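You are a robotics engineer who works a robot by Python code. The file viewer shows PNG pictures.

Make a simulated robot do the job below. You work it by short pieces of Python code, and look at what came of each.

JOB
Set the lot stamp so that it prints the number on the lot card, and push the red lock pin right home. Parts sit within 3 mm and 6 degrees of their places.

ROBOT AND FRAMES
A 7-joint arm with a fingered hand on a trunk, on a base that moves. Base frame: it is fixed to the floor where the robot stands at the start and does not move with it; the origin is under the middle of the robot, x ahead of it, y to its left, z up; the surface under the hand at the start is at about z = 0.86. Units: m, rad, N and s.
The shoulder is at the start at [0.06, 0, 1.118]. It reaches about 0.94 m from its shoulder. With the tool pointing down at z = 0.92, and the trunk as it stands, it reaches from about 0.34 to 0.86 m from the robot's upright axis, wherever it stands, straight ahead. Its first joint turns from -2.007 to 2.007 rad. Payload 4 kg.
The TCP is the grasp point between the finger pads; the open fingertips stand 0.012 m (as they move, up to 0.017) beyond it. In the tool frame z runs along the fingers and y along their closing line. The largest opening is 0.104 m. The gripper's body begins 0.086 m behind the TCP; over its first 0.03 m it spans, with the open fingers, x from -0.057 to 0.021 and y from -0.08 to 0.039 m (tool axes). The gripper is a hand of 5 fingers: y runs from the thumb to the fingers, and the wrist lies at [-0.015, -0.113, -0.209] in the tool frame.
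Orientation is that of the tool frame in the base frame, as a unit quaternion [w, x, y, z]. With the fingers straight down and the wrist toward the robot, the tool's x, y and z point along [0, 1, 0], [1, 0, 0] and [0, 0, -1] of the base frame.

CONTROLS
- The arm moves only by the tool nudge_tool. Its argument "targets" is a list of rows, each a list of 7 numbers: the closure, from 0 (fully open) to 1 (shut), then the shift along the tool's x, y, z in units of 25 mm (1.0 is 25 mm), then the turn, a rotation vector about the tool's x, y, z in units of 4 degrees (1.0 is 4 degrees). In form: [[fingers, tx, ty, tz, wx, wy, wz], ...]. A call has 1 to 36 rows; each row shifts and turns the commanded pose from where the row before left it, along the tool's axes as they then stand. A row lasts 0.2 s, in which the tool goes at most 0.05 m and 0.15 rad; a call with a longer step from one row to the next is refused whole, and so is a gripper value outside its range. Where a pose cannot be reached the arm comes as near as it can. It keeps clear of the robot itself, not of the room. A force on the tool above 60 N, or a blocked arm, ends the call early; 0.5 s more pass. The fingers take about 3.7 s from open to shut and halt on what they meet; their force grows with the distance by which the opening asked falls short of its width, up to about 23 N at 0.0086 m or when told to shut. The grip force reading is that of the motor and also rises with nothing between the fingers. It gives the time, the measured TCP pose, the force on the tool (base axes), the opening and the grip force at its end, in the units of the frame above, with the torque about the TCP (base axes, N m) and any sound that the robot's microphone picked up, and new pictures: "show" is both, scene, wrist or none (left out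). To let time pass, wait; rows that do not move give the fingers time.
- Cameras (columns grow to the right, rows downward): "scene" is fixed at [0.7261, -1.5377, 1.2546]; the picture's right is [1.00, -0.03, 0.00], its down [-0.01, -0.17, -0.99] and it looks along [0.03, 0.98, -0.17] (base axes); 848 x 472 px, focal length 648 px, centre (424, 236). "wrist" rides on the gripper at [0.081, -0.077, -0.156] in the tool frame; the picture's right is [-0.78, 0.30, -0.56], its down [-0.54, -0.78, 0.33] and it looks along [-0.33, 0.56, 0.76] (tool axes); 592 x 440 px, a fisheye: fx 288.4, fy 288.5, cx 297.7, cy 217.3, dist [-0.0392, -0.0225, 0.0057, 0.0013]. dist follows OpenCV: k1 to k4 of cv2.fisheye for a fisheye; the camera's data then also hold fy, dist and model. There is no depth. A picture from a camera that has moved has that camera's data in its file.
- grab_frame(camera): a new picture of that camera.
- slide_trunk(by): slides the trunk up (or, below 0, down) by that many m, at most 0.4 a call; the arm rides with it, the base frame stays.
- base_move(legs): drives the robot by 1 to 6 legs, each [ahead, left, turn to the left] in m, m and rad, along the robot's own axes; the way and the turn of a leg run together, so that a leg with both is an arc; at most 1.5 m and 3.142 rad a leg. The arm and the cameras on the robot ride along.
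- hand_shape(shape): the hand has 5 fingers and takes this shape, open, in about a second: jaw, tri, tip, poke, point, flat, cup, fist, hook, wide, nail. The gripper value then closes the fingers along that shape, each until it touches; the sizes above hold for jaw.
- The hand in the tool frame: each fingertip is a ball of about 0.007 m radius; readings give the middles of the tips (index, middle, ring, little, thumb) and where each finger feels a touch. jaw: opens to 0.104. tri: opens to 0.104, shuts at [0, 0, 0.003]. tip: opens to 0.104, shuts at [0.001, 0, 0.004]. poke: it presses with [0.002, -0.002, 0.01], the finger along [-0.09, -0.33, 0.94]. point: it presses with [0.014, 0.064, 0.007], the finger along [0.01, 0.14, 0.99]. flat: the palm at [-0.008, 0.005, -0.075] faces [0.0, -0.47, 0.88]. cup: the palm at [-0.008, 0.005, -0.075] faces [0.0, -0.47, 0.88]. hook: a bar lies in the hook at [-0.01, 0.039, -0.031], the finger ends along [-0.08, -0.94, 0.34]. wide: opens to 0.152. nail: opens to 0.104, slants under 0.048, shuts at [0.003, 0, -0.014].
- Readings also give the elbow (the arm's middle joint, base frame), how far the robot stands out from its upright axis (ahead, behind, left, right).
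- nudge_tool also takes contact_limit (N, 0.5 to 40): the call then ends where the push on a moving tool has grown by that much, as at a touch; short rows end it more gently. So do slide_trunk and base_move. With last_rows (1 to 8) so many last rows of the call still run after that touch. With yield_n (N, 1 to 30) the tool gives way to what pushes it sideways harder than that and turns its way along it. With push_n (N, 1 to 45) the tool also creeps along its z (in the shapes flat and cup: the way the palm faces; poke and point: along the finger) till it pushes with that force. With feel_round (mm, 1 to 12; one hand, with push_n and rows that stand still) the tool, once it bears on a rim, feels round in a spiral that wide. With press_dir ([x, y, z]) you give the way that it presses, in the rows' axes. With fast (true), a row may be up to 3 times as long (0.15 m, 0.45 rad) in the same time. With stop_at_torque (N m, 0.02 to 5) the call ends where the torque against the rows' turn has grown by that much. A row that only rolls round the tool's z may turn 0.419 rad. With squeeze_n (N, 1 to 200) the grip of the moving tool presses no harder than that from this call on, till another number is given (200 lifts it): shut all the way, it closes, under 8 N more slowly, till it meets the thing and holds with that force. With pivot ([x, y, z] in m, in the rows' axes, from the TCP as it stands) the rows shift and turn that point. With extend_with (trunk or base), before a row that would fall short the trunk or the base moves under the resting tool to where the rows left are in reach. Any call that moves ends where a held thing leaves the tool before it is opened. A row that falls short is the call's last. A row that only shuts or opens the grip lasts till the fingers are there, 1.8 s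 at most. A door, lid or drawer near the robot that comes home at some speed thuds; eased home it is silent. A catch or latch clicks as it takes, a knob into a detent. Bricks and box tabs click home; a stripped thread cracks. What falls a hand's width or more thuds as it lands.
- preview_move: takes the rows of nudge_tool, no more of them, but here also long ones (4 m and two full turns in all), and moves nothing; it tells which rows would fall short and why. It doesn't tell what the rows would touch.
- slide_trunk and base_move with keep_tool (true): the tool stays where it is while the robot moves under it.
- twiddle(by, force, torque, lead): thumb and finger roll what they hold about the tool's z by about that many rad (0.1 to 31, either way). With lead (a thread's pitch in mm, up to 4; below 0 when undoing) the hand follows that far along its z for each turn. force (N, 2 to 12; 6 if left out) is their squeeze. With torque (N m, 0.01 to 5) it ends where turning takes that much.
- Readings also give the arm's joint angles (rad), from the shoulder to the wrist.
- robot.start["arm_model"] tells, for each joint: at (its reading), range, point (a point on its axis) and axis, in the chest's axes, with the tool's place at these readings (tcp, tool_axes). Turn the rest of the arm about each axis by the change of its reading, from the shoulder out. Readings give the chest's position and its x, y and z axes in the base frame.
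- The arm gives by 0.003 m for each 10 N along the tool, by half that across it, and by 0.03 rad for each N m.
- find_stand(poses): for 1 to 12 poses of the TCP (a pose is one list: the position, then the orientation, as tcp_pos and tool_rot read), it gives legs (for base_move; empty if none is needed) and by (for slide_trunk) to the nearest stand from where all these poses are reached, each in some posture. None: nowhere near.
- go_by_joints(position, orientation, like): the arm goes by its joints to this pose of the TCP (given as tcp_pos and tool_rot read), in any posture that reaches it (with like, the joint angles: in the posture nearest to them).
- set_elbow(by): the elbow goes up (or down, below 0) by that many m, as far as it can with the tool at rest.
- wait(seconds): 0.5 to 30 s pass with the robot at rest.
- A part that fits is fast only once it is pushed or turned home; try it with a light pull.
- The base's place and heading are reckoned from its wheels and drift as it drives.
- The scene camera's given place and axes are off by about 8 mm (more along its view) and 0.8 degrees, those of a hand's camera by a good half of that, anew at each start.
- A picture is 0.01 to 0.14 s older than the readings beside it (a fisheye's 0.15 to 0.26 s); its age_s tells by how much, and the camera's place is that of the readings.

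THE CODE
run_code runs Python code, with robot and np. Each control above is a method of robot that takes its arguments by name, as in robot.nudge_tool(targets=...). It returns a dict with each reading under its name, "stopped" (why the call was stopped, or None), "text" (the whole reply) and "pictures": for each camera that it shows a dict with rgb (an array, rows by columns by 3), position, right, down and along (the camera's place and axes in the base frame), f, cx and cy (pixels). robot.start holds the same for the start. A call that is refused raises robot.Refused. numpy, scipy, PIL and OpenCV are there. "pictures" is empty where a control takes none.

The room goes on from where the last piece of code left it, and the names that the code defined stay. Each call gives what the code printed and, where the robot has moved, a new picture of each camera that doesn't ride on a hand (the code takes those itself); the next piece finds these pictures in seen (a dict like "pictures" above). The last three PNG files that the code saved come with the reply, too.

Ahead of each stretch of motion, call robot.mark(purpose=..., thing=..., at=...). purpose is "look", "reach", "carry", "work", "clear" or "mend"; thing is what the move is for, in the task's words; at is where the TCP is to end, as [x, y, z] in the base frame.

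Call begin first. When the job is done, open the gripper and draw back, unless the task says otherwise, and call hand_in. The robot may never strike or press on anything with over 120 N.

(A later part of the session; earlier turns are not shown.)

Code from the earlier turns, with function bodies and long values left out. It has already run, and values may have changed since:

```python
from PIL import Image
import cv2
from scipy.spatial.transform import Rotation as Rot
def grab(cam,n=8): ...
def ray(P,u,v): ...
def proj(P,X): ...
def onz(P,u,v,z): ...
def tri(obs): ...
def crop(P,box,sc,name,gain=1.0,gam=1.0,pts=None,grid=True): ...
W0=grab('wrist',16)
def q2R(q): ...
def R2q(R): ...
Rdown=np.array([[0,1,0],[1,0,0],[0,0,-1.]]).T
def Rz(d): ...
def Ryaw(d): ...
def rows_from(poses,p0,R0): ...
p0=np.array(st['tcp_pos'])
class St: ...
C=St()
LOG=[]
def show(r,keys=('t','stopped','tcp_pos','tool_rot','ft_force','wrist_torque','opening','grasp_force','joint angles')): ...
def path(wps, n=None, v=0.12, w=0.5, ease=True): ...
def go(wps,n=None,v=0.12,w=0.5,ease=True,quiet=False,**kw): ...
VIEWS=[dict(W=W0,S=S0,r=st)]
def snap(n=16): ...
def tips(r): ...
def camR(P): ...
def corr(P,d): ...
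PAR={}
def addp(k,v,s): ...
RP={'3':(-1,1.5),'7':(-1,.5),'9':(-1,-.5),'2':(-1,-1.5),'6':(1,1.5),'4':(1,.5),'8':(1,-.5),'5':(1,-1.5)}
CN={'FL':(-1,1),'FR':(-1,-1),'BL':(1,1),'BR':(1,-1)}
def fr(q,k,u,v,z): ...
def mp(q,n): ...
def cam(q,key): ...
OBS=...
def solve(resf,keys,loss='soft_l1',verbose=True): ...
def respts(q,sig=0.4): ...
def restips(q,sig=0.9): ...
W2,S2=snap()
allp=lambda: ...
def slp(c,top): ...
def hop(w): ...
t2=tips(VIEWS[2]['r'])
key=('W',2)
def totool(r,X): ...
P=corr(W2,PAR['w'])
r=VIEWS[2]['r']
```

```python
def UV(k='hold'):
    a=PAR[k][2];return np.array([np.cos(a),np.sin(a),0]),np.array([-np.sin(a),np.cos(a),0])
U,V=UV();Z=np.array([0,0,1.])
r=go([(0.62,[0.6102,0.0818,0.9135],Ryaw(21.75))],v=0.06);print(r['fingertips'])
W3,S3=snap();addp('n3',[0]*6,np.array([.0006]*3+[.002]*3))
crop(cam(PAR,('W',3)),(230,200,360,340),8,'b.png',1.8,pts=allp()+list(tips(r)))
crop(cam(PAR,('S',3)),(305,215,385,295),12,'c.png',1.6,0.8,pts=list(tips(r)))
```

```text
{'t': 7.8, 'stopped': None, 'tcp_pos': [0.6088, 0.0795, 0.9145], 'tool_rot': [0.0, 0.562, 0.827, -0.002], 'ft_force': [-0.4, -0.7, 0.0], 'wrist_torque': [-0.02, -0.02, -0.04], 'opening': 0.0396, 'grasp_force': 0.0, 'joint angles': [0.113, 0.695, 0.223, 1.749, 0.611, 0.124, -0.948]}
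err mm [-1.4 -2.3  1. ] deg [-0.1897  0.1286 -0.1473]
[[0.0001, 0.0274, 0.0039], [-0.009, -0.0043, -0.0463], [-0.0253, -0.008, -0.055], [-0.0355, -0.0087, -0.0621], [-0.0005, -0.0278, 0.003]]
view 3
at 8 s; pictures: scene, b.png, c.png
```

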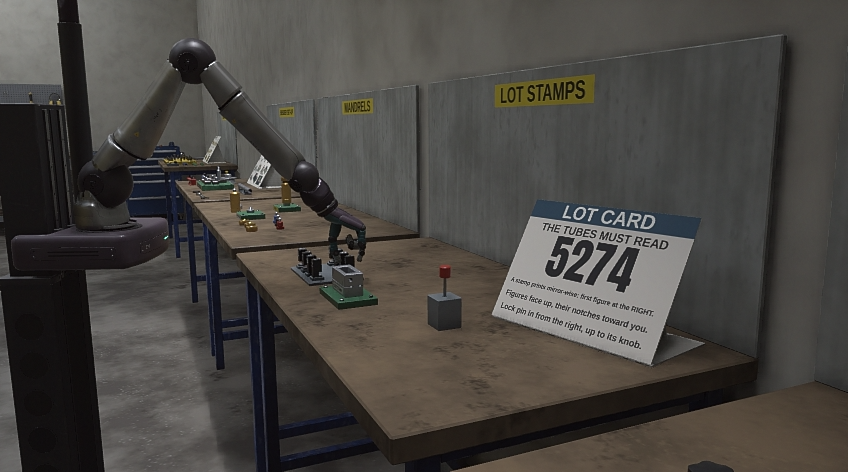

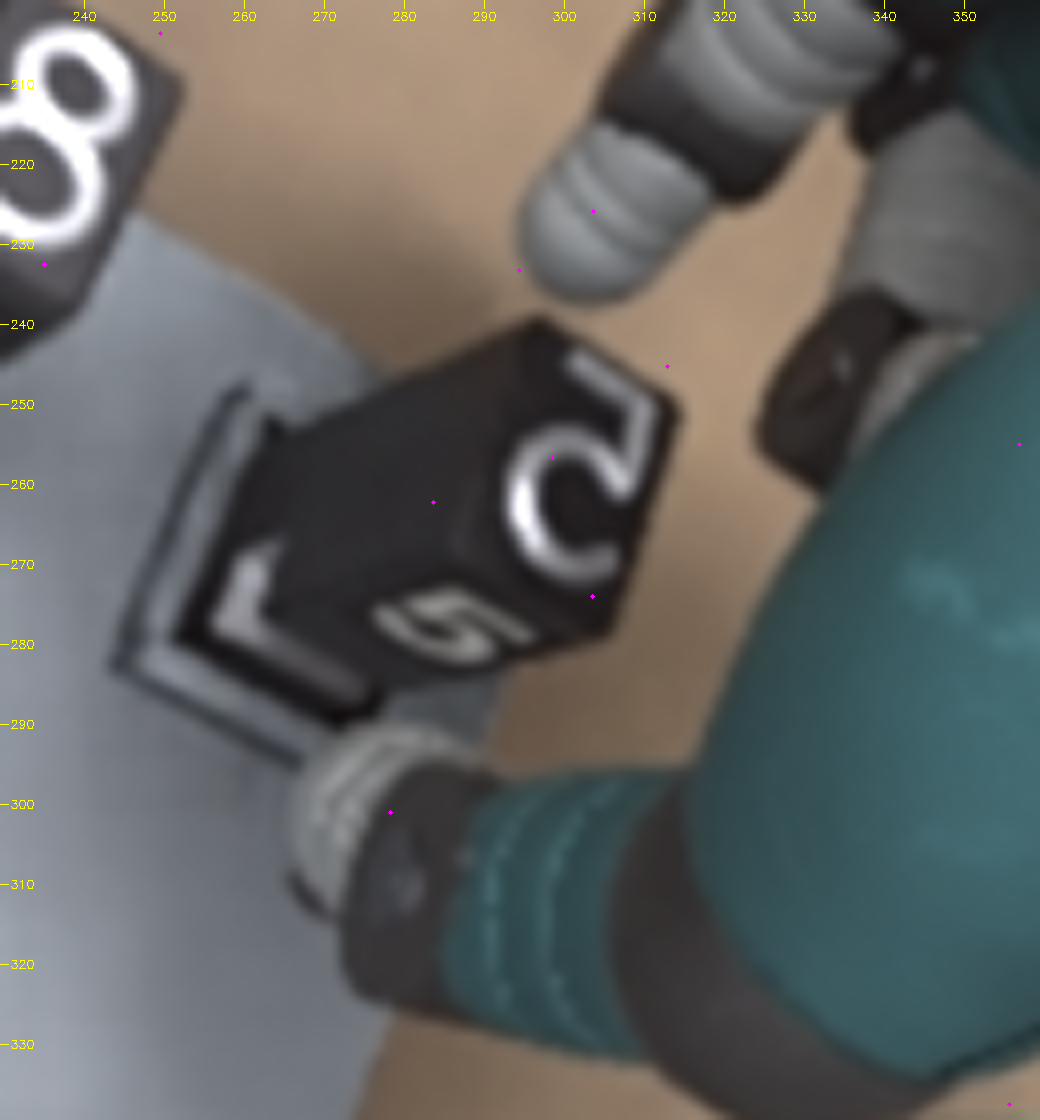

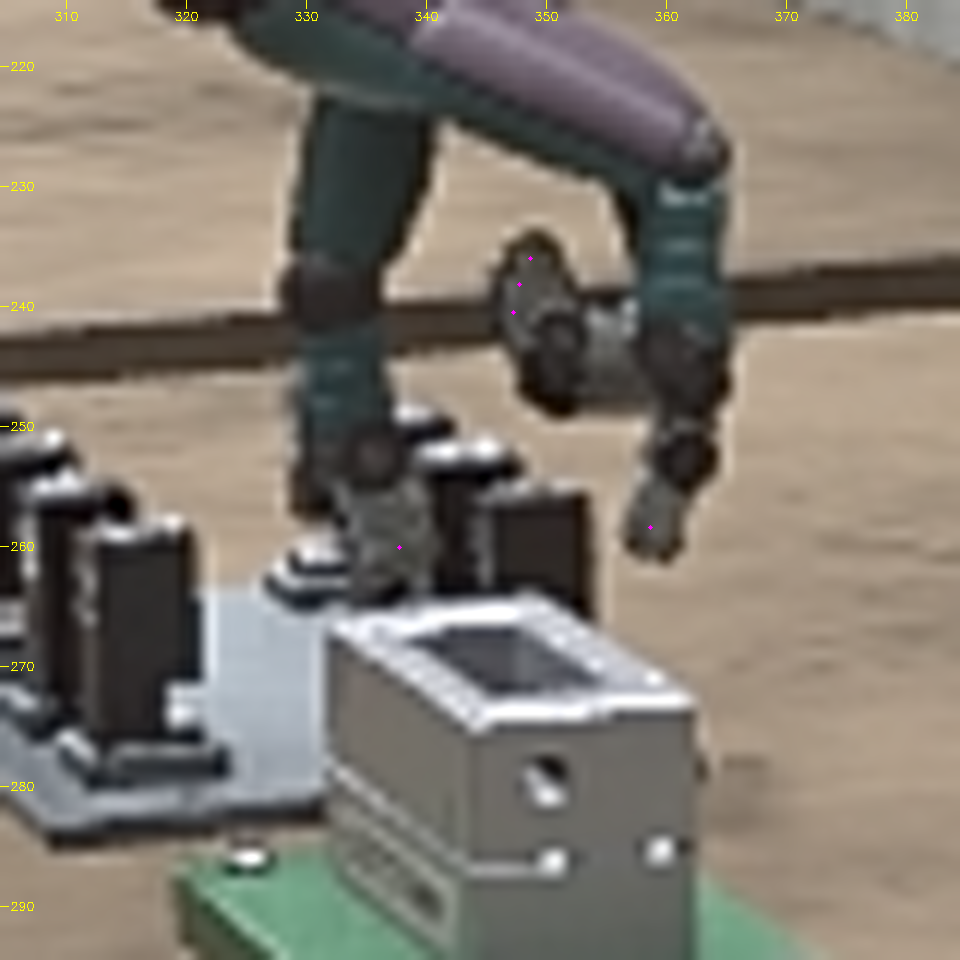

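```python
for v in VIEWS:
    r=v['r'];R=q2R(r['tool_rot']);print(totool(r,v['W']['position']),Rot.from_matrix(R.T@camR(v['W'])).as_rotvec())
print(robot.grab_frame(camera='wrist')['text'])
from scipy.ndimage import map_coordinates,gaussian_filter
def Tbox(q,k,u,v,z0,z1,hu,hv): return (fr(q,k,u,v,(z0+z1)/2),Rz(np.degrees(q[k][2])),np.array([hu,hv,(z1-z0)/2]))
def boxes(q,inrack):
    B={'rp':Tbox(q,'rack',0,0,0,q['rp'][2],*q['rp'][:2]),'gp':Tbox(q,'hold',0,0,0,q['gp'][2],*q['gp'][:2]),'hb':Tbox(q,'hold',0,0,q['gp'][2],q['hb'][2],*q['hb'][:2])}
    for k in inrack:
        o=q.get('o'+k,np.zeros(2))
        B[k]=Tbox(q,'rack',RP[k][0]*q['pitch'][0]/2+o[0],RP[k][1]*q['pitch'][1]+o[1],q['rp'][2],q['ty'][2],*q['ty'][:2])
    return B
def hit(o,X,b,grow=0.0):
    c,R,h=b;h=h+grow;o2=(o-c)@R;d=(X-o)@R
    with np.errstate(divide='ignore',invalid='ignore'):
        t1=(-h-o2)/d;t2=(h-o2)/d
    tn=np.minimum(t1,t2).max(-1);tf=np.maximum(t1,t2).min(-1);return (tn<tf)&(tn<1)&(tf>0)
HANDPOLY=np.array([(290,225),(300,195),(340,155),(385,135),(440,155),(530,235),(592,225),(592,440),(455,440),(452,385),(410,318),(335,348),(270,330),(258,305),(268,283),(290,280)],np.int32)
def handmask(poly=None):
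    m=np.zeros((440,592),np.uint8);cv2.fillPoly(m,[HANDPOLY if poly is None else np.array(poly,np.int32)],1)
    yy,xx=np.mgrid[:440,:592];m[np.hypot(xx-297.7,yy-217.3)>290]=1;m[:4]=1;m[-4:]=1;m[:,:4]=1;m[:,-4:]=1;return m
def samples(P,B,mask,step=4,only=None):
    out=[];o=P['position'];H,Wd=mask.shape
    for k,(c,R,h) in B.items():
        if only is not None and k not in only: continue
        oc=(o-c)@R;typ=k not in('rp','gp','hb','blk')
        for ax in range(3):
            a1,a2=[a for a in range(3) if a!=ax]
            for s1 in(-1,1):
                for s2 in(-1,1):
                    f1=s1*oc[a1]>h[a1];f2=s2*oc[a2]>h[a2]
                    if not(f1 or f2): continue
                    if typ and f1 and f2: continue
                    if k=='rp' and (ax==2 or s2<0): continue
                    if typ and k!='held' and ax!=2 and s2<0: continue
                    e0=np.zeros(3);e0[a1]=s1;e0[a2]=s2;e1=e0.copy();e0[ax]=-1;e1[ax]=1
                    if typ and ax==2: e0[2]=-0.15
                    L=np.linalg.norm(proj(P,c+R@(e0*h))-proj(P,c+R@(e1*h)))
                    if L<6: continue
                    n=max(1,int((L-4)/step));t=(2+(np.arange(n)+.5)/n*(L-4))/L
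                    E=e0+t[:,None]*(e1-e0);X=c+(E*h)@R.T;ok=np.ones(n,bool)
                    for k2,b in B.items():
                        if k2!=k and not(k2=='rp') and not(k2=='gp') : ok&=~hit(o,X,b,0.003 if k in('rp','gp') else 0.001)
                    uv=proj(P,X);ok&=(uv[:,0]>0)&(uv[:,0]<Wd-1)&(uv[:,1]>0)&(uv[:,1]<H-1)
                    for j in np.where(ok)[0]:
                        if mask[int(round(uv[j,1])),int(round(uv[j,0]))]: continue
                        d=proj(P,X[j]+R[:,ax]*1e-4)-uv[j];d/=np.linalg.norm(d);out.append((k,E[j],uv[j],np.array([-d[1],d[0]])))
    return out
def gradprof(im,uv,nn,ts):
    tt=np.stack([nn[:,1],-nn[:,0]],1);G=0
    for off in(-1,0,1):
        pa=uv[:,None]+off*tt[:,None]+nn[:,None]*(ts[None,:,None]+.6);pb=pa-1.2*nn[:,None]
        G=G+np.stack([map_coordinates(im[...,c],[pa[...,1],pa[...,0]],order=1)-map_coordinates(im[...,c],[pb[...,1],pb[...,0]],order=1) for c in range(3)],-1)
    return np.linalg.norm(G/3,axis=-1)
def match(P,Sm,rad,thr=5):
    uv=np.array([s[2] for s in Sm]);nn=np.array([s[3] for s in Sm]);ts=np.arange(-rad-1,rad+1.01,.1)
    g=gaussian_filter(gradprof(P['rgb'],uv,nn,ts),(0,4));j=g.argmax(1);ok=(abs(ts[j])<rad)&(g.max(1)>thr)
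    return dict(k=np.array([s[0] for s in Sm])[ok],E=np.array([s[1] for s in Sm])[ok],uv=(uv+nn*ts[j][:,None])[ok],n=nn[ok])
def resedge(P,B,M,sig=0.5):
    X=np.zeros((len(M['k']),3))
    for k in set(M['k']):
        c,R,h=B[k];i=M['k']==k;X[i]=c+(M['E'][i]*h)@R.T
    return ((proj(P,X)-M['uv'])*M['n']).sum(1)/sig
def vboxes(q,i):
    B=boxes(q,VIEWS[i]['inrack'])
    for k,f in VIEWS[i].get('extra',{}).items(): B[k]=f(q,i)
    return B
INRACK=list(RP)
def locate(i,coarse=8,only=None):
    v=VIEWS[i];v.setdefault('inrack',list(INRACK));v.setdefault('mask',handmask());k='n%d'%i
    addp(k,[0]*6,np.array([.002]*3+[.006]*3))
    P=cam(PAR,('W',i));Sm=samples(P,vboxes(PAR,i),v['mask'],only=only)
    if coarse:
        uv=np.array([s[2] for s in Sm]);nn=np.array([s[3] for s in Sm]);ts=np.arange(-2*coarse,2*coarse+.1,.5);g=np.minimum(gradprof(P['rgb'],uv,nn,ts),25);best=(-1,0,0)
        for dx in np.arange(-coarse,coarse+.1,.5):
            for dy in np.arange(-coarse,coarse+.1,.5):
                s=g[np.arange(len(uv)),np.round((nn@[dx,dy]+2*coarse)*2).astype(int)].sum()
                if s>best[0]: best=(s,dx,dy)
        PAR[k][0]=-best[1]/288*.24;PAR[k][1]=-best[2]/288*.24
    for rad in(3,2,1.5,1.2):
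        P=cam(PAR,('W',i));v['M']=match(P,samples(P,vboxes(PAR,i),v['mask'],only=only),rad)
        solve(lambda q:resedge(cam(q,('W',i)),vboxes(q,i),v['M']),[k],verbose=False)
    e=resedge(cam(PAR,('W',i)),vboxes(PAR,i),v['M'],1);print('loc',i,len(e),'rms px %.2f'%np.sqrt((e**2).mean()),np.round(PAR[k]*1e3,1))
def edgepts(i,t='W',q=None):
    q=q or PAR;B=vboxes(q,i);P=cam(q,(t,i));return [B[k][0]+B[k][1]@(E*B[k][2]) for k,E,_,_ in samples(P,B,VIEWS[i]['mask'] if t=='W' else np.zeros((472,848)))]
VIEWS[0]['mask']=handmask([(298,195),(305,165),(385,135),(440,155),(592,225),(592,440),(240,380),(245,320),(305,280),(340,235)])
VIEWS[1]['mask']=handmask([(296,215),(305,175),(385,135),(440,155),(592,225),(592,440),(452,385),(410,318),(345,350),(300,353),(254,338),(254,312),(300,306),(322,270),(320,245)])
for i in range(4): locate(i)
crop(cam(PAR,('W',3)),(0,0,592,440),2,'a.png',1.4,pts=edgepts(3))
```

```text
[ 0.0822 -0.0756 -0.1556] [-0.6718  0.6702  2.5058]
[ 0.0833 -0.0763 -0.1552] [-0.6751  0.6721  2.5054]
[ 0.0836 -0.0777 -0.1548] [-0.6752  0.6724  2.5055]
[ 0.0815 -0.0763 -0.1538] [-0.6751  0.6703  2.5053]
taken
loc 0 206 rms px 0.28 [ 0.5 -1.9  0.4 -3.5 -0.1 -1.1]
loc 1 217 rms px 0.37 [-0.1 -1.8  1.2 -5.3 -3.7 -2.1]
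loc 2 353 rms px 0.39 [ 0.3 -1.2  0.3 -4.8 -1.3 -2.6]
loc 3 341 rms px 0.37 [-1.6 -2.7 -2.   2.9 -0.6  0.7]
at 8 s; pictures: a.png
```

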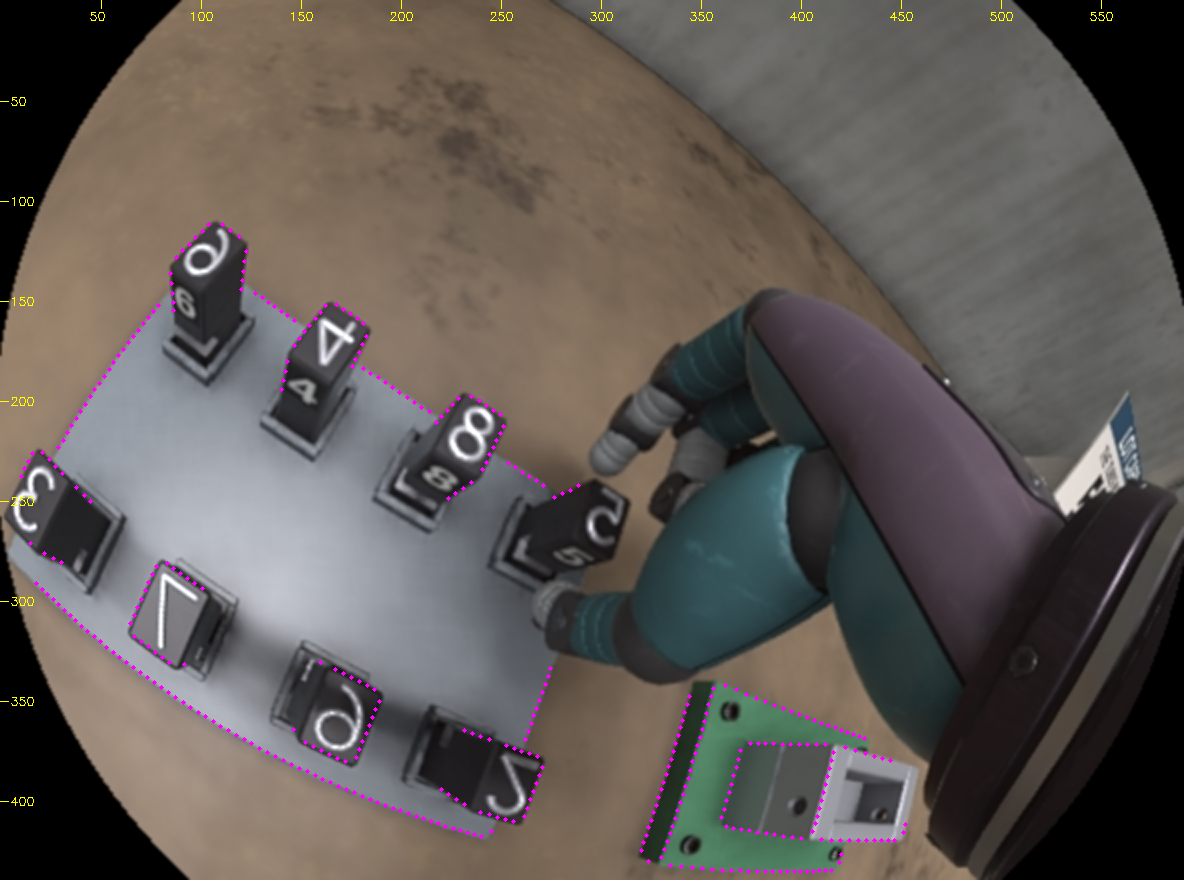

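```python
H0p=np.array([0.0822,-0.0766,-0.1552]);H0R=Rot.from_rotvec([-0.6745,0.671,2.5055]).as_matrix()
cmds=[(p0,Rdown),([0.565,0.0,1.02],Ryaw(15)),([0.6107,0.0816,0.945],Ryaw(21.7)),([0.6102,0.0818,0.9135],Ryaw(21.75))]
def setref(v,cp,cR):
    r=v['r'];R1=q2R(r['tool_rot']);R2=camR(v['W'])@H0R.T
    v['R']=Rot.from_matrix(np.array([R1,R2])).mean().as_matrix();v['cmd']=(np.array(cp),cR)
    v['pc']=v['W']['position']-v['R']@H0p
    v['p']=(np.array(r['tcp_pos'])+v['pc'])/2
for v,c in zip(VIEWS,cmds): setref(v,*c)
def tcp(q,i):
    v=VIEWS[i];d=q.get('n%d'%i,np.zeros(6));return v['p']+d[:3],Rot.from_rotvec(d[3:]).as_matrix()@v['R']
def wcam(q,p,R,P):
    Q=dict(P);d=q['w'];M=R@H0R@Rot.from_rotvec(d[3:]).as_matrix();Q['position']=p+R@(H0p+H0R@d[:3]);Q['right'],Q['down'],Q['along']=M.T;return Q
def cam(q,key):
    t,i=key
    if t=='S': return corr(VIEWS[i]['S'],q['s'])
    return wcam(q,*tcp(q,i),VIEWS[i]['W'])
TIPOBS=[(0,0,310.5,189.7),(0,1,327.3,202.3),(0,2,346.7,211.5),(0,4,260,351.5),(1,0,310.3,209.5),(1,4,268.5,327.5),(2,4,277.7,301),(3,0,303.3,228.5),(3,4,277.7,301.5)]
def restips(q,sig=1.2):
    P=wcam(q,np.zeros(3),np.eye(3),W0);return ((proj(P,np.array([VIEWS[i]['r']['fingertips'][j] for i,j,_,_ in TIPOBS]))-np.array([t[2:] for t in TIPOBS]))/sig).ravel()
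NS=np.array([.001]*3+[.003]*3)
def locate(i,coarse=8,only=None):
    v=VIEWS[i];v.setdefault('inrack',list(INRACK));v.setdefault('mask',handmask());k='n%d'%i
    if coarse:
        addp(k,[0]*6,NS)
        P=cam(PAR,('W',i));Sm=samples(P,vboxes(PAR,i),v['mask'],only=only)
        uv=np.array([s[2] for s in Sm]);nn=np.array([s[3] for s in Sm]);ts=np.arange(-2*coarse,2*coarse+.1,.5);g=np.minimum(gradprof(P['rgb'],uv,nn,ts),25);best=(-1,0,0)
        for dx in np.arange(-coarse,coarse+.1,.5):
            for dy in np.arange(-coarse,coarse+.1,.5):
                s=g[np.arange(len(uv)),np.round((nn@[dx,dy]+2*coarse)*2).astype(int)].sum()
                if s>best[0]: best=(s,dx,dy)
        PAR[k][:3]=-(best[1]*P['right']+best[2]*P['down'])/288*np.linalg.norm(P['position']-[v['p'][0],v['p'][1],0.9])
    for rad in(3,2,1.5,1.2) if coarse else (1.2,):
        P=cam(PAR,('W',i));v['M']=match(P,samples(P,vboxes(PAR,i),v['mask'],only=only),rad)
        solve(lambda q:resedge(cam(q,('W',i)),vboxes(q,i),v['M']),[k],verbose=False)
    e=resedge(cam(PAR,('W',i)),vboxes(PAR,i),v['M'],1);print('loc',i,len(e),'rms px %.2f'%np.sqrt((e**2).mean()),np.round(PAR[k]*1e3,1))
for i in range(4): locate(i)
for k in RP: addp('o'+k,[0,0],0.0005)
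OBS[('S',0)]=OBS[('S',0)][:-2]
def tipw(i,j): return lambda q: tcp(q,i)[0]+tcp(q,i)[1]@np.array(VIEWS[i]['r']['fingertips'][j])
OBS[('S',0)]+=[(tipw(1,0),344.5,221.5),(tipw(1,4),306.8,223.2),(tipw(3,0),359,258.5)]
def resall(q): return np.concatenate([respts(q,0.6),restips(q)]+[resedge(cam(q,('W',i)),vboxes(q,i),v['M'],0.7) for i,v in enumerate(VIEWS) if 'M' in v and v.get('use',True)])
solve(resall,list(PAR),verbose=False)
for i in range(4): locate(i,0)
solve(resall,list(PAR))
def report(i):
    v=VIEWS[i];p,R=tcp(PAR,i);print(i,'true-cmd',(p-v['cmd'][0])*1e3,'true-read',(p-v['r']['tcp_pos'])*1e3,'true-camread',(p-v['pc'])*1e3,'rot-cmd',np.degrees(Rot.from_matrix(R@v['cmd'][1].T).as_rotvec()))
np.set_printoptions(precision=2)
for i in range(4): report(i)
p,R=tcp(PAR,3);b=vboxes(PAR,3)['5'];print('5 top in tool',(b[0]+[0,0,b[2][2]]-p)@R*1e3)
```

```text
loc 0 205 rms px 0.27 [ 1.1  0.3  0.3 -0.4  1.4 -0.6]
loc 1 210 rms px 0.31 [ 0.2  1.2 -1.  -0.8  1.4 -0. ]
loc 2 354 rms px 0.40 [-0.3  0.7 -0.1 -3.2  3.3 -0.4]
loc 3 364 rms px 0.42 [-0.2  3.6  0.7  0.2 -0.6  0.8]
loc 0 207 rms px 0.26 [ 0.3 -0.6  0.6 -1.4  0.9 -2.8]
loc 1 213 rms px 0.26 [ 0.1 -0.3 -1.1 -0.2  0.7 -0.6]
loc 2 357 rms px 0.29 [-0.2 -1.  -0.  -0.7  1.6  0.1]
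loc 3 388 rms px 0.33 [0.1 2.1 0.5 1.6 1.6 0.5]
w [ 2.44  7.75 10.43 -5.03 -2.74  3.93] +- [0.44 0.58 0.89 2.39 1.89 2.57]
s [ 3.31  5.75  8.65 -0.69  9.85  8.78] +- [4.55 3.89 7.89 2.6  2.94 4.6 ]
rack [544.38 132.02 377.95] +- [0.74 0.73 3.06]
hold [ 618.18 -108.23  378.19] +- [0.83 0.87 3.17]
rp [69.23 99.11  7.28] +- [0.27 0.39 0.49]
pitch [84.8  47.86] +- [0.38 0.21]
ty [10.53  7.59 59.33] +- [0.07 0.06 0.53]
zt [861.28] +- [1.03]
hb [21.53 46.56 65.56] +- [0.11 0.25 0.35]
gp [44.87 75.33 14.07] +- [0.18 0.32 0.21]
sc [33.03 63.17 16.12] +- [0.3  0.43 0.48]
n0 [-0.   -0.72  0.44 -1.36 -0.28 -2.49] +- [0.73 0.73 0.74 2.03 2.24 1.65]
n1 [-0.12 -0.42 -1.    0.54 -0.92 -0.2 ] +- [0.54 0.55 0.52 1.88 2.09 1.57]
n2 [-0.29 -1.   -0.01 -0.21  0.84  0.19] +- [0.55 0.57 0.54 1.67 1.86 1.53]
sl [12.09 33.81 39.04 64.81] +- [0.35 0.98 0.95 0.89]
ho [-7.01 53.81] +- [0.39 0.65]
n3 [0.04 2.06 0.56 2.2  0.5  0.71] +- [0.55 0.58 0.58 1.72 1.88 1.53]
o3 [-0.13 -0.15] +- [0.15 0.23]
o7 [-0.57  0.16] +- [0.14 0.14]
o9 [-0.47 -0.44] +- [0.15 0.13]
o2 [-0.28 -0.09] +- [0.15 0.19]
o6 [-0.15 -0.17] +- [0.23 0.21]
o4 [ 0.03 -0.06] +- [0.21 0.14]
o8 [ 0.05 -0.18] +- [0.23 0.13]
o5 [-0.4   0.03] +- [0.28 0.21]
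rms 0.4527707009821776
0 true-cmd [ 0.47 -0.65  0.59] true-read [ 0.47 -0.65  0.59] true-camread [-0.47 -0.8   0.3 ] rot-cmd [-0.03  0.02 -0.12]
1 true-cmd [-0.69 -1.77  0.73] true-read [-0.09  0.13 -0.97] true-camread [-0.16 -0.97 -1.03] rot-cmd [-0.17  0.22 -0.06]
2 true-cmd [-0.61 -1.12  1.12] true-read [-1.01 -0.52 -0.18] true-camread [ 0.43 -1.47  0.17] rot-cmd [-0.13  0.24 -0.09]
3 true-cmd [-1.1  -0.53  0.89] true-read [ 0.3   1.77 -0.11] true-camread [-0.22  2.36  1.24] rot-cmd [-0.08  0.16 -0.11]
5 top in tool [-0.71  0.56 -6.22]
at 8 s; pictures: none, as the robot has not moved
```

```python
np.set_printoptions(precision=4)
def grip(g,n=1,**kw):
    r=robot.nudge_tool(targets=[[g,0,0,0,0,0,0]]*n,**kw);C.g=g;C.last=r;LOG.append(r);return r
def snap(n=16,loc=True,mask=None,extra=None):
    v=dict(W=grab('wrist',n),S=grab('scene',6),r=C.last);VIEWS.append(v);setref(v,C.p,C.R);i=len(VIEWS)-1;print('view',i)
    v['inrack']=list(INRACK);v['mask']=handmask(mask);v['extra']=dict(EXTRA)
    if loc: locate(i);report(i)
    return i
EXTRA={}
r=grip(1.0,2,squeeze_n=10);print(r['text'])
i=snap()
crop(cam(PAR,('W',i)),(230,200,360,340),8,'b.png',1.8,pts=allp())
crop(cam(PAR,('S',i)),(305,215,385,295),12,'c.png',1.6,0.8)
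```

```text
t: 9.8
tcp_pos: [0.6093, 0.0796, 0.9146]
tool_rot: [0.0, 0.562, 0.827, -0.001]
ft_force: [1.8, 1.0, -0.3]
mean force: [0.26, 0.09, 0.11]
wrist_torque: [0.01, -0.02, 0.02]
opening: 0.0165
grasp_force: 10.4
shape: tip
fingertips: [[-0.0004, 0.0136, 0.0038], [-0.0084, -0.0032, -0.055], [-0.0241, -0.0073, -0.0637], [-0.0358, -0.0087, -0.0679], [0.0001, -0.0176, 0.0033]]
touch: [[-0.0002, 0.0088, 0.0042], -, -, -, [0.0, -0.0128, 0.0034]]
joint angles: [0.115, 0.695, 0.225, 1.749, 0.611, 0.122, -0.949]
elbow: [0.2835, -0.0276, 1.3864]
joints allow a turn about the tool's z of: [3.316, -2.967]
trunk travel left (down, up): [-0.698, 0.292]
robot x, y, heading: [0.0017, -0.0001, -0.004]
stands out: [0.659, 0.276, 0.276, 0.276]
chest position: [0.002, 0.0003, 1.1173]
chest axes: [[1.0, 0.0, -0.0018], [0.0, 1.0, -0.0007], [0.0018, 0.0007, 1.0]]
view 4
loc 4 370 rms px 0.29 [ 0.4  1.5 -0.6  1.2  0.9  0.4]
4 true-cmd [-0.3409 -0.9973 -0.1492] true-read [ 0.5591  1.2027 -1.2492] true-camread [0.1615 1.7298 0.1463] rot-cmd [-0.0735  0.1164 -0.1357]
at 10 s; pictures: scene, b.png, c.png
```

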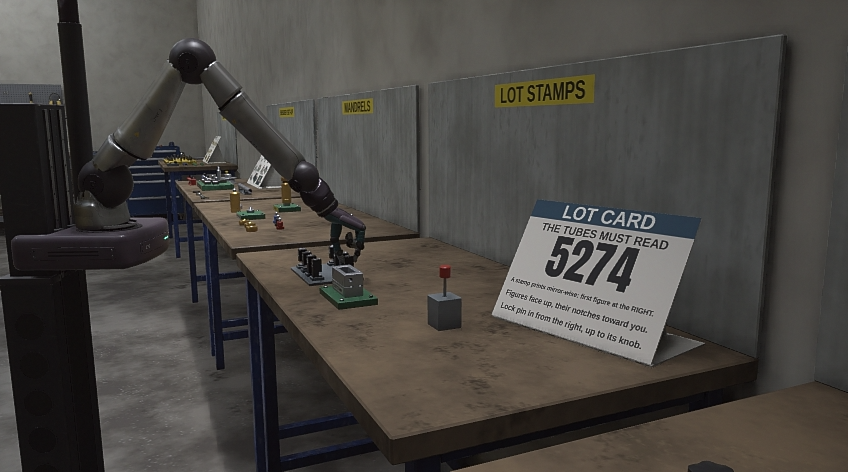

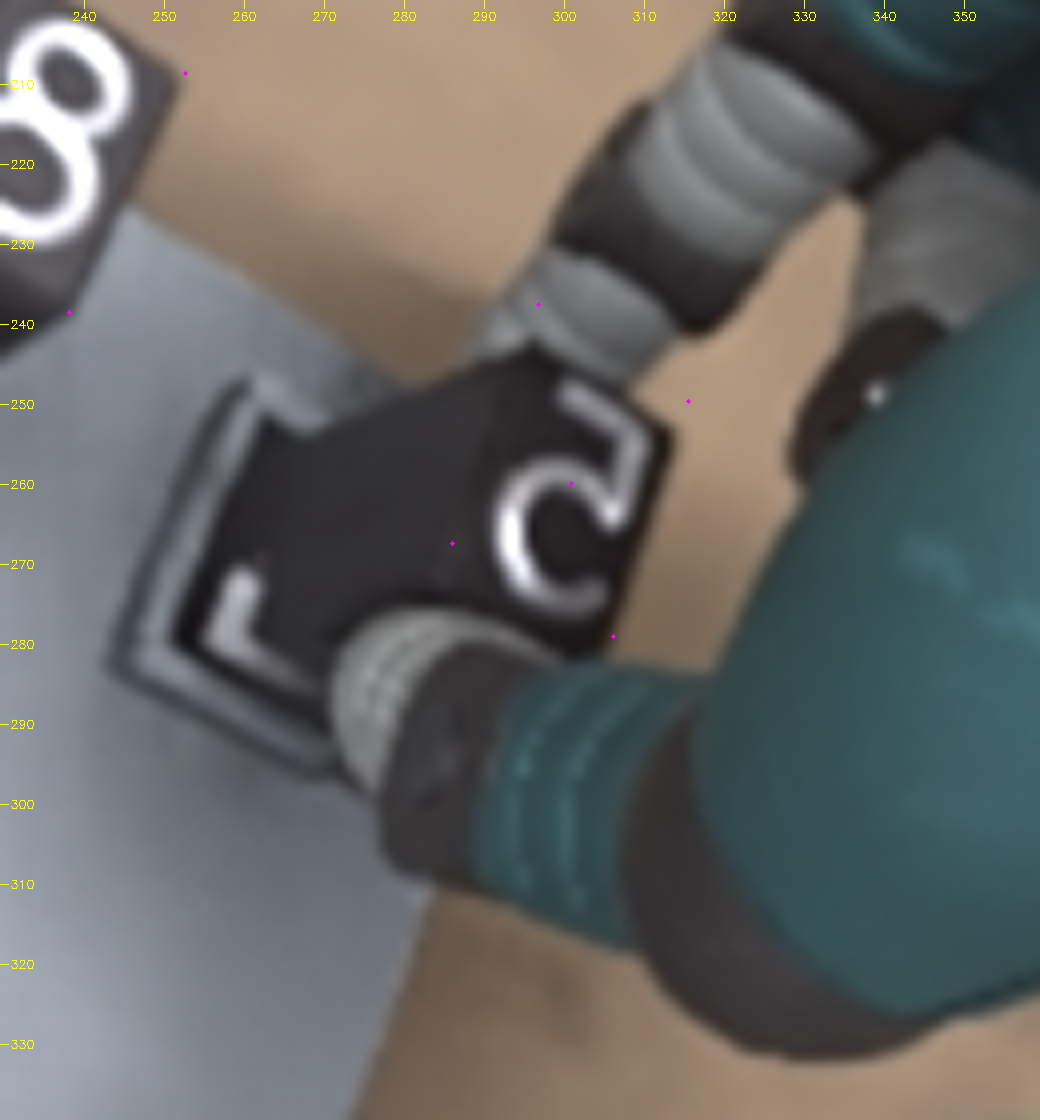

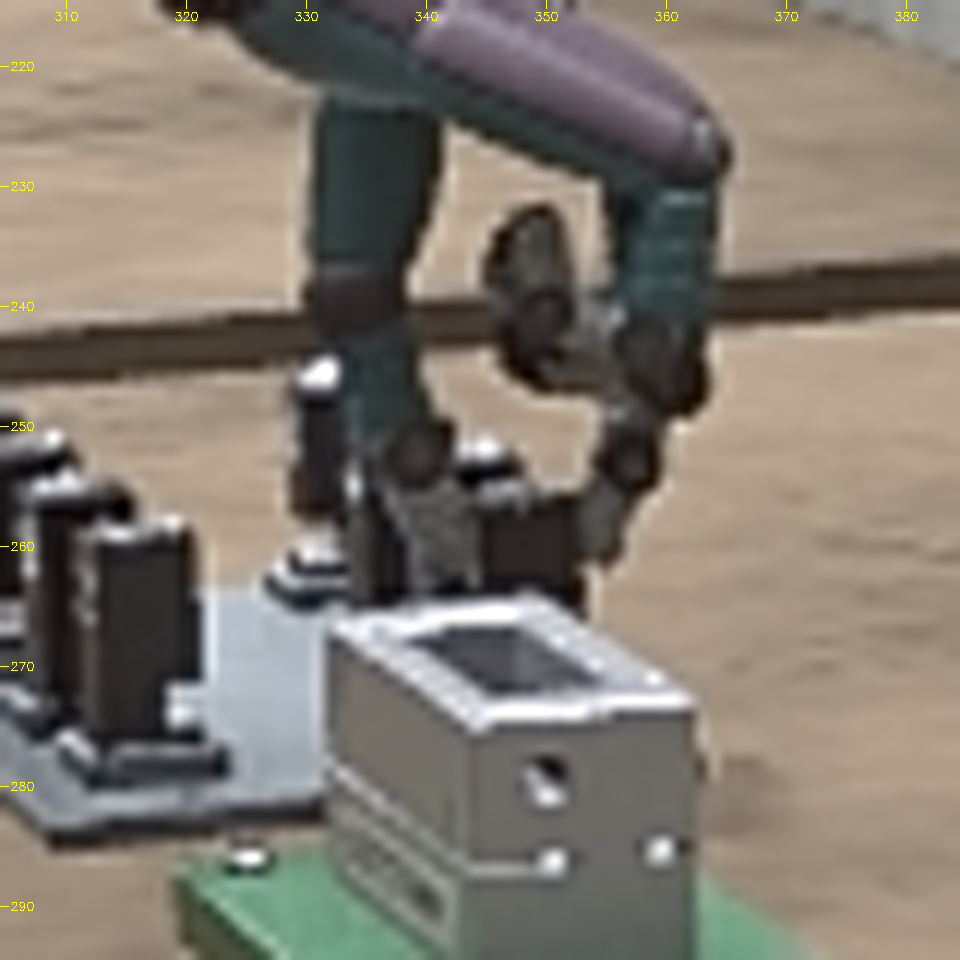

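```python
def toH(X,q=None):
    q=q or PAR;x,y,a=q['hold'];return (np.array(X)-[x,y,q['zt'][0]])@Rz(np.degrees(a))
def fromH(u,v,z): return fr(PAR,'hold',u,v,z)
def ortho(P,f,ra,rb,sc=10,gain=1.5,gam=1):
    # f(a,b) in mm -> 3D ; columns a, rows b
    A=np.linspace(ra[0],ra[1],int(abs(ra[1]-ra[0])*sc)+1);B=np.linspace(rb[0],rb[1],int(abs(rb[1]-rb[0])*sc)+1)
    o=f(0,0);da=f(1,0)-o;db=f(0,1)-o;X=o+A[None,:,None]*da+B[:,None,None]*db;uv=proj(P,X).astype(np.float32)
    im=cv2.remap(P['rgb'].astype(np.float32),uv[...,0],uv[...,1],cv2.INTER_CUBIC);im=np.ascontiguousarray((np.clip(im*gain/255,0,1)**gam*255).astype(np.uint8))
    for a in range(-200,200,5):
        if min(ra)<a<max(ra): x=int(abs(a-ra[0])*sc);cv2.line(im,(x,0),(x,8),(255,255,0),1);cv2.putText(im,str(a),(x-10,20),0,.35,(255,255,0),1)
    for b in range(-200,200,5):
        if min(rb)<b<max(rb):
            y=int(abs(b-rb[0])*sc);cv2.line(im,(0,y),(8,y),(255,255,0),1);cv2.putText(im,str(b),(10,y+4),0,.35,(255,255,0),1)
            for a in range(-200,200,5):
                if min(ra)<a<max(ra): cv2.circle(im,(int(abs(a-ra[0])*sc),y),1,(255,0,0),-1)
    return im
ims=[ortho(cam(PAR,('W',i)),lambda a,b:fromH(b/1e3,a/1e3,PAR['hb'][2]),(55,-55),(27,-27),8) for i in (0,2,3)]
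Image.fromarray(np.vstack(ims)).save('a.png')
```

```text
at 10 s; pictures: a.png
```

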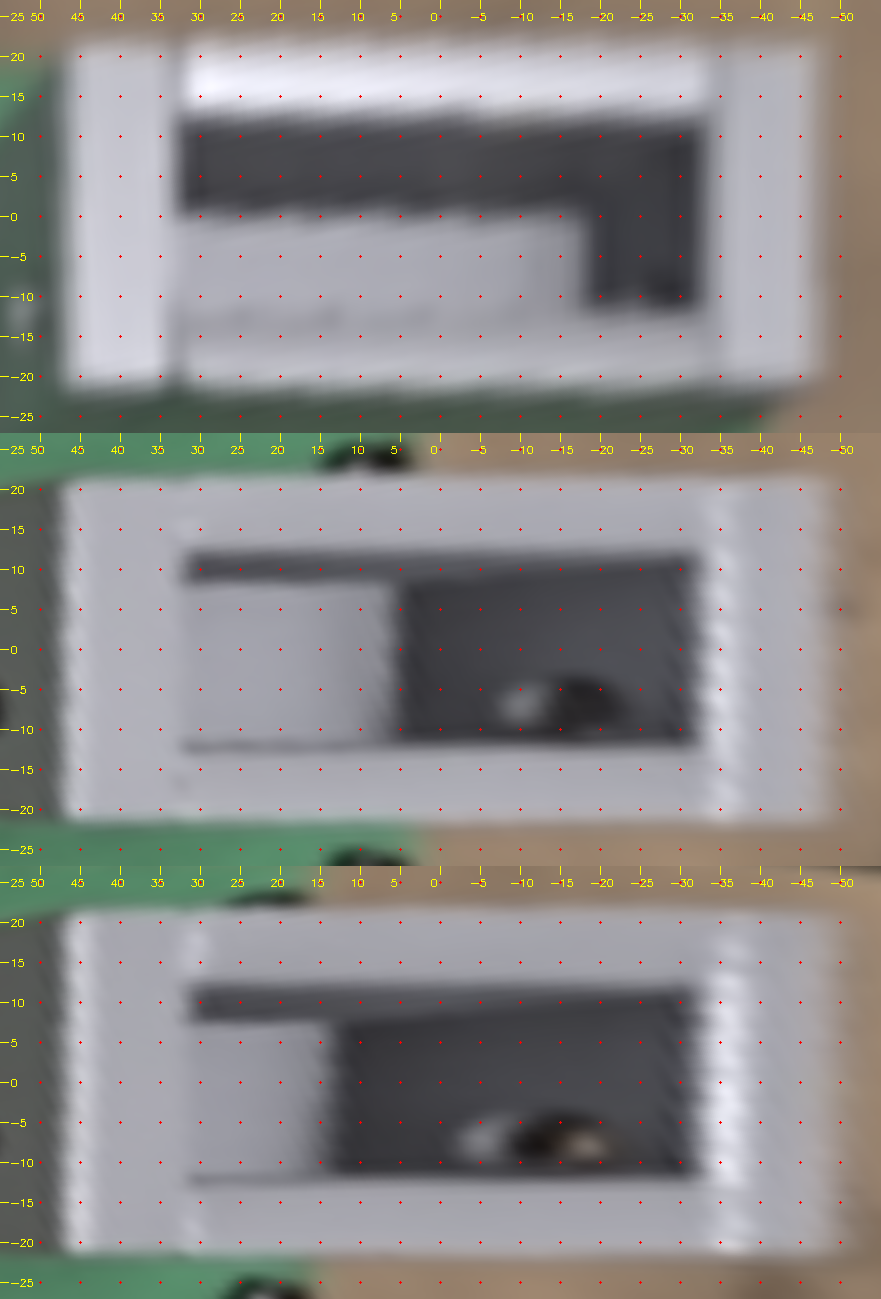

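```python
U,V=UV();YAW=np.degrees(PAR['hold'][2]);print(YAW)
OFF=np.array([-0.0007,-0.001,0.0007])
robot.mark(purpose='carry',thing='figure 5',at=list(fromH(0.002,-0.0245,0.085)))
INRACK.remove('5')
pt=fromH(0.002,-0.021,0.0)-OFF;pt[2]=0.981
a=C.p.copy()
r=go([(1,a+[0,0,0.025],C.R),(1,a+(pt-a)*[.25,.25,0]+[0,0,0.075],Ryaw(YAW+.1)),(1,pt+0.012*V+[0,0,0.012],Ryaw(YAW+.1)),(1,pt,Ryaw(YAW+.1))],v=0.11);print(r['fingertips'],r.get('touch'))
HELDPOLY=[(290,225),(300,195),(340,155),(385,135),(440,155),(530,235),(592,225),(592,440),(455,440),(452,385),(410,318),(335,338),(272,316),(242,285),(256,244)]
i=snap(mask=HELDPOLY)
crop(cam(PAR,('W',i)),(0,0,592,440),2,'a.png',1.4,pts=edgepts(i))
crop(cam(PAR,('W',i)),(190,210,330,330),9,'b.png',1.8)
crop(cam(PAR,('S',i)),(315,215,395,305),12,'c.png',1.6,0.8)
```

```text
21.668832925501547
{'t': 13.1, 'stopped': None, 'tcp_pos': [0.6294, -0.1279, 0.9815], 'tool_rot': [-0.001, 0.562, 0.827, -0.002], 'ft_force': [0.3, -1.1, -1.5], 'wrist_torque': [0.0, -0.01, -0.02], 'opening': 0.0165, 'grasp_force': 10.1, 'joint angles': [0.482, 0.67, 0.157, 1.518, 0.648, 0.564, -1.244]}
err mm [ 0.9079 -1.8921  0.5   ] deg [-0.1255  0.2234 -0.1661]
[[-0.0004, 0.0136, 0.0038], [-0.0076, -0.0026, -0.0576], [-0.025, -0.0042, -0.0652], [-0.0367, -0.0051, -0.0701], [0.0001, -0.0176, 0.0033]] [[0.0001, 0.0097, 0.004], None, None, None, [0.0004, -0.0131, 0.0028]]
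view 5
loc 5 272 rms px 0.50 [-1.2  1.2  1.8  2.3  4.3 -2. ]
5 true-cmd [-0.2289 -0.7308  1.9693] true-read [-1.1368  1.1613  1.4693] true-camread [-1.3197  1.2414  2.0844] rot-cmd [ 0.0299  0.4169 -0.3282]
at 13 s; pictures: scene, a.png, b.png, c.png
```

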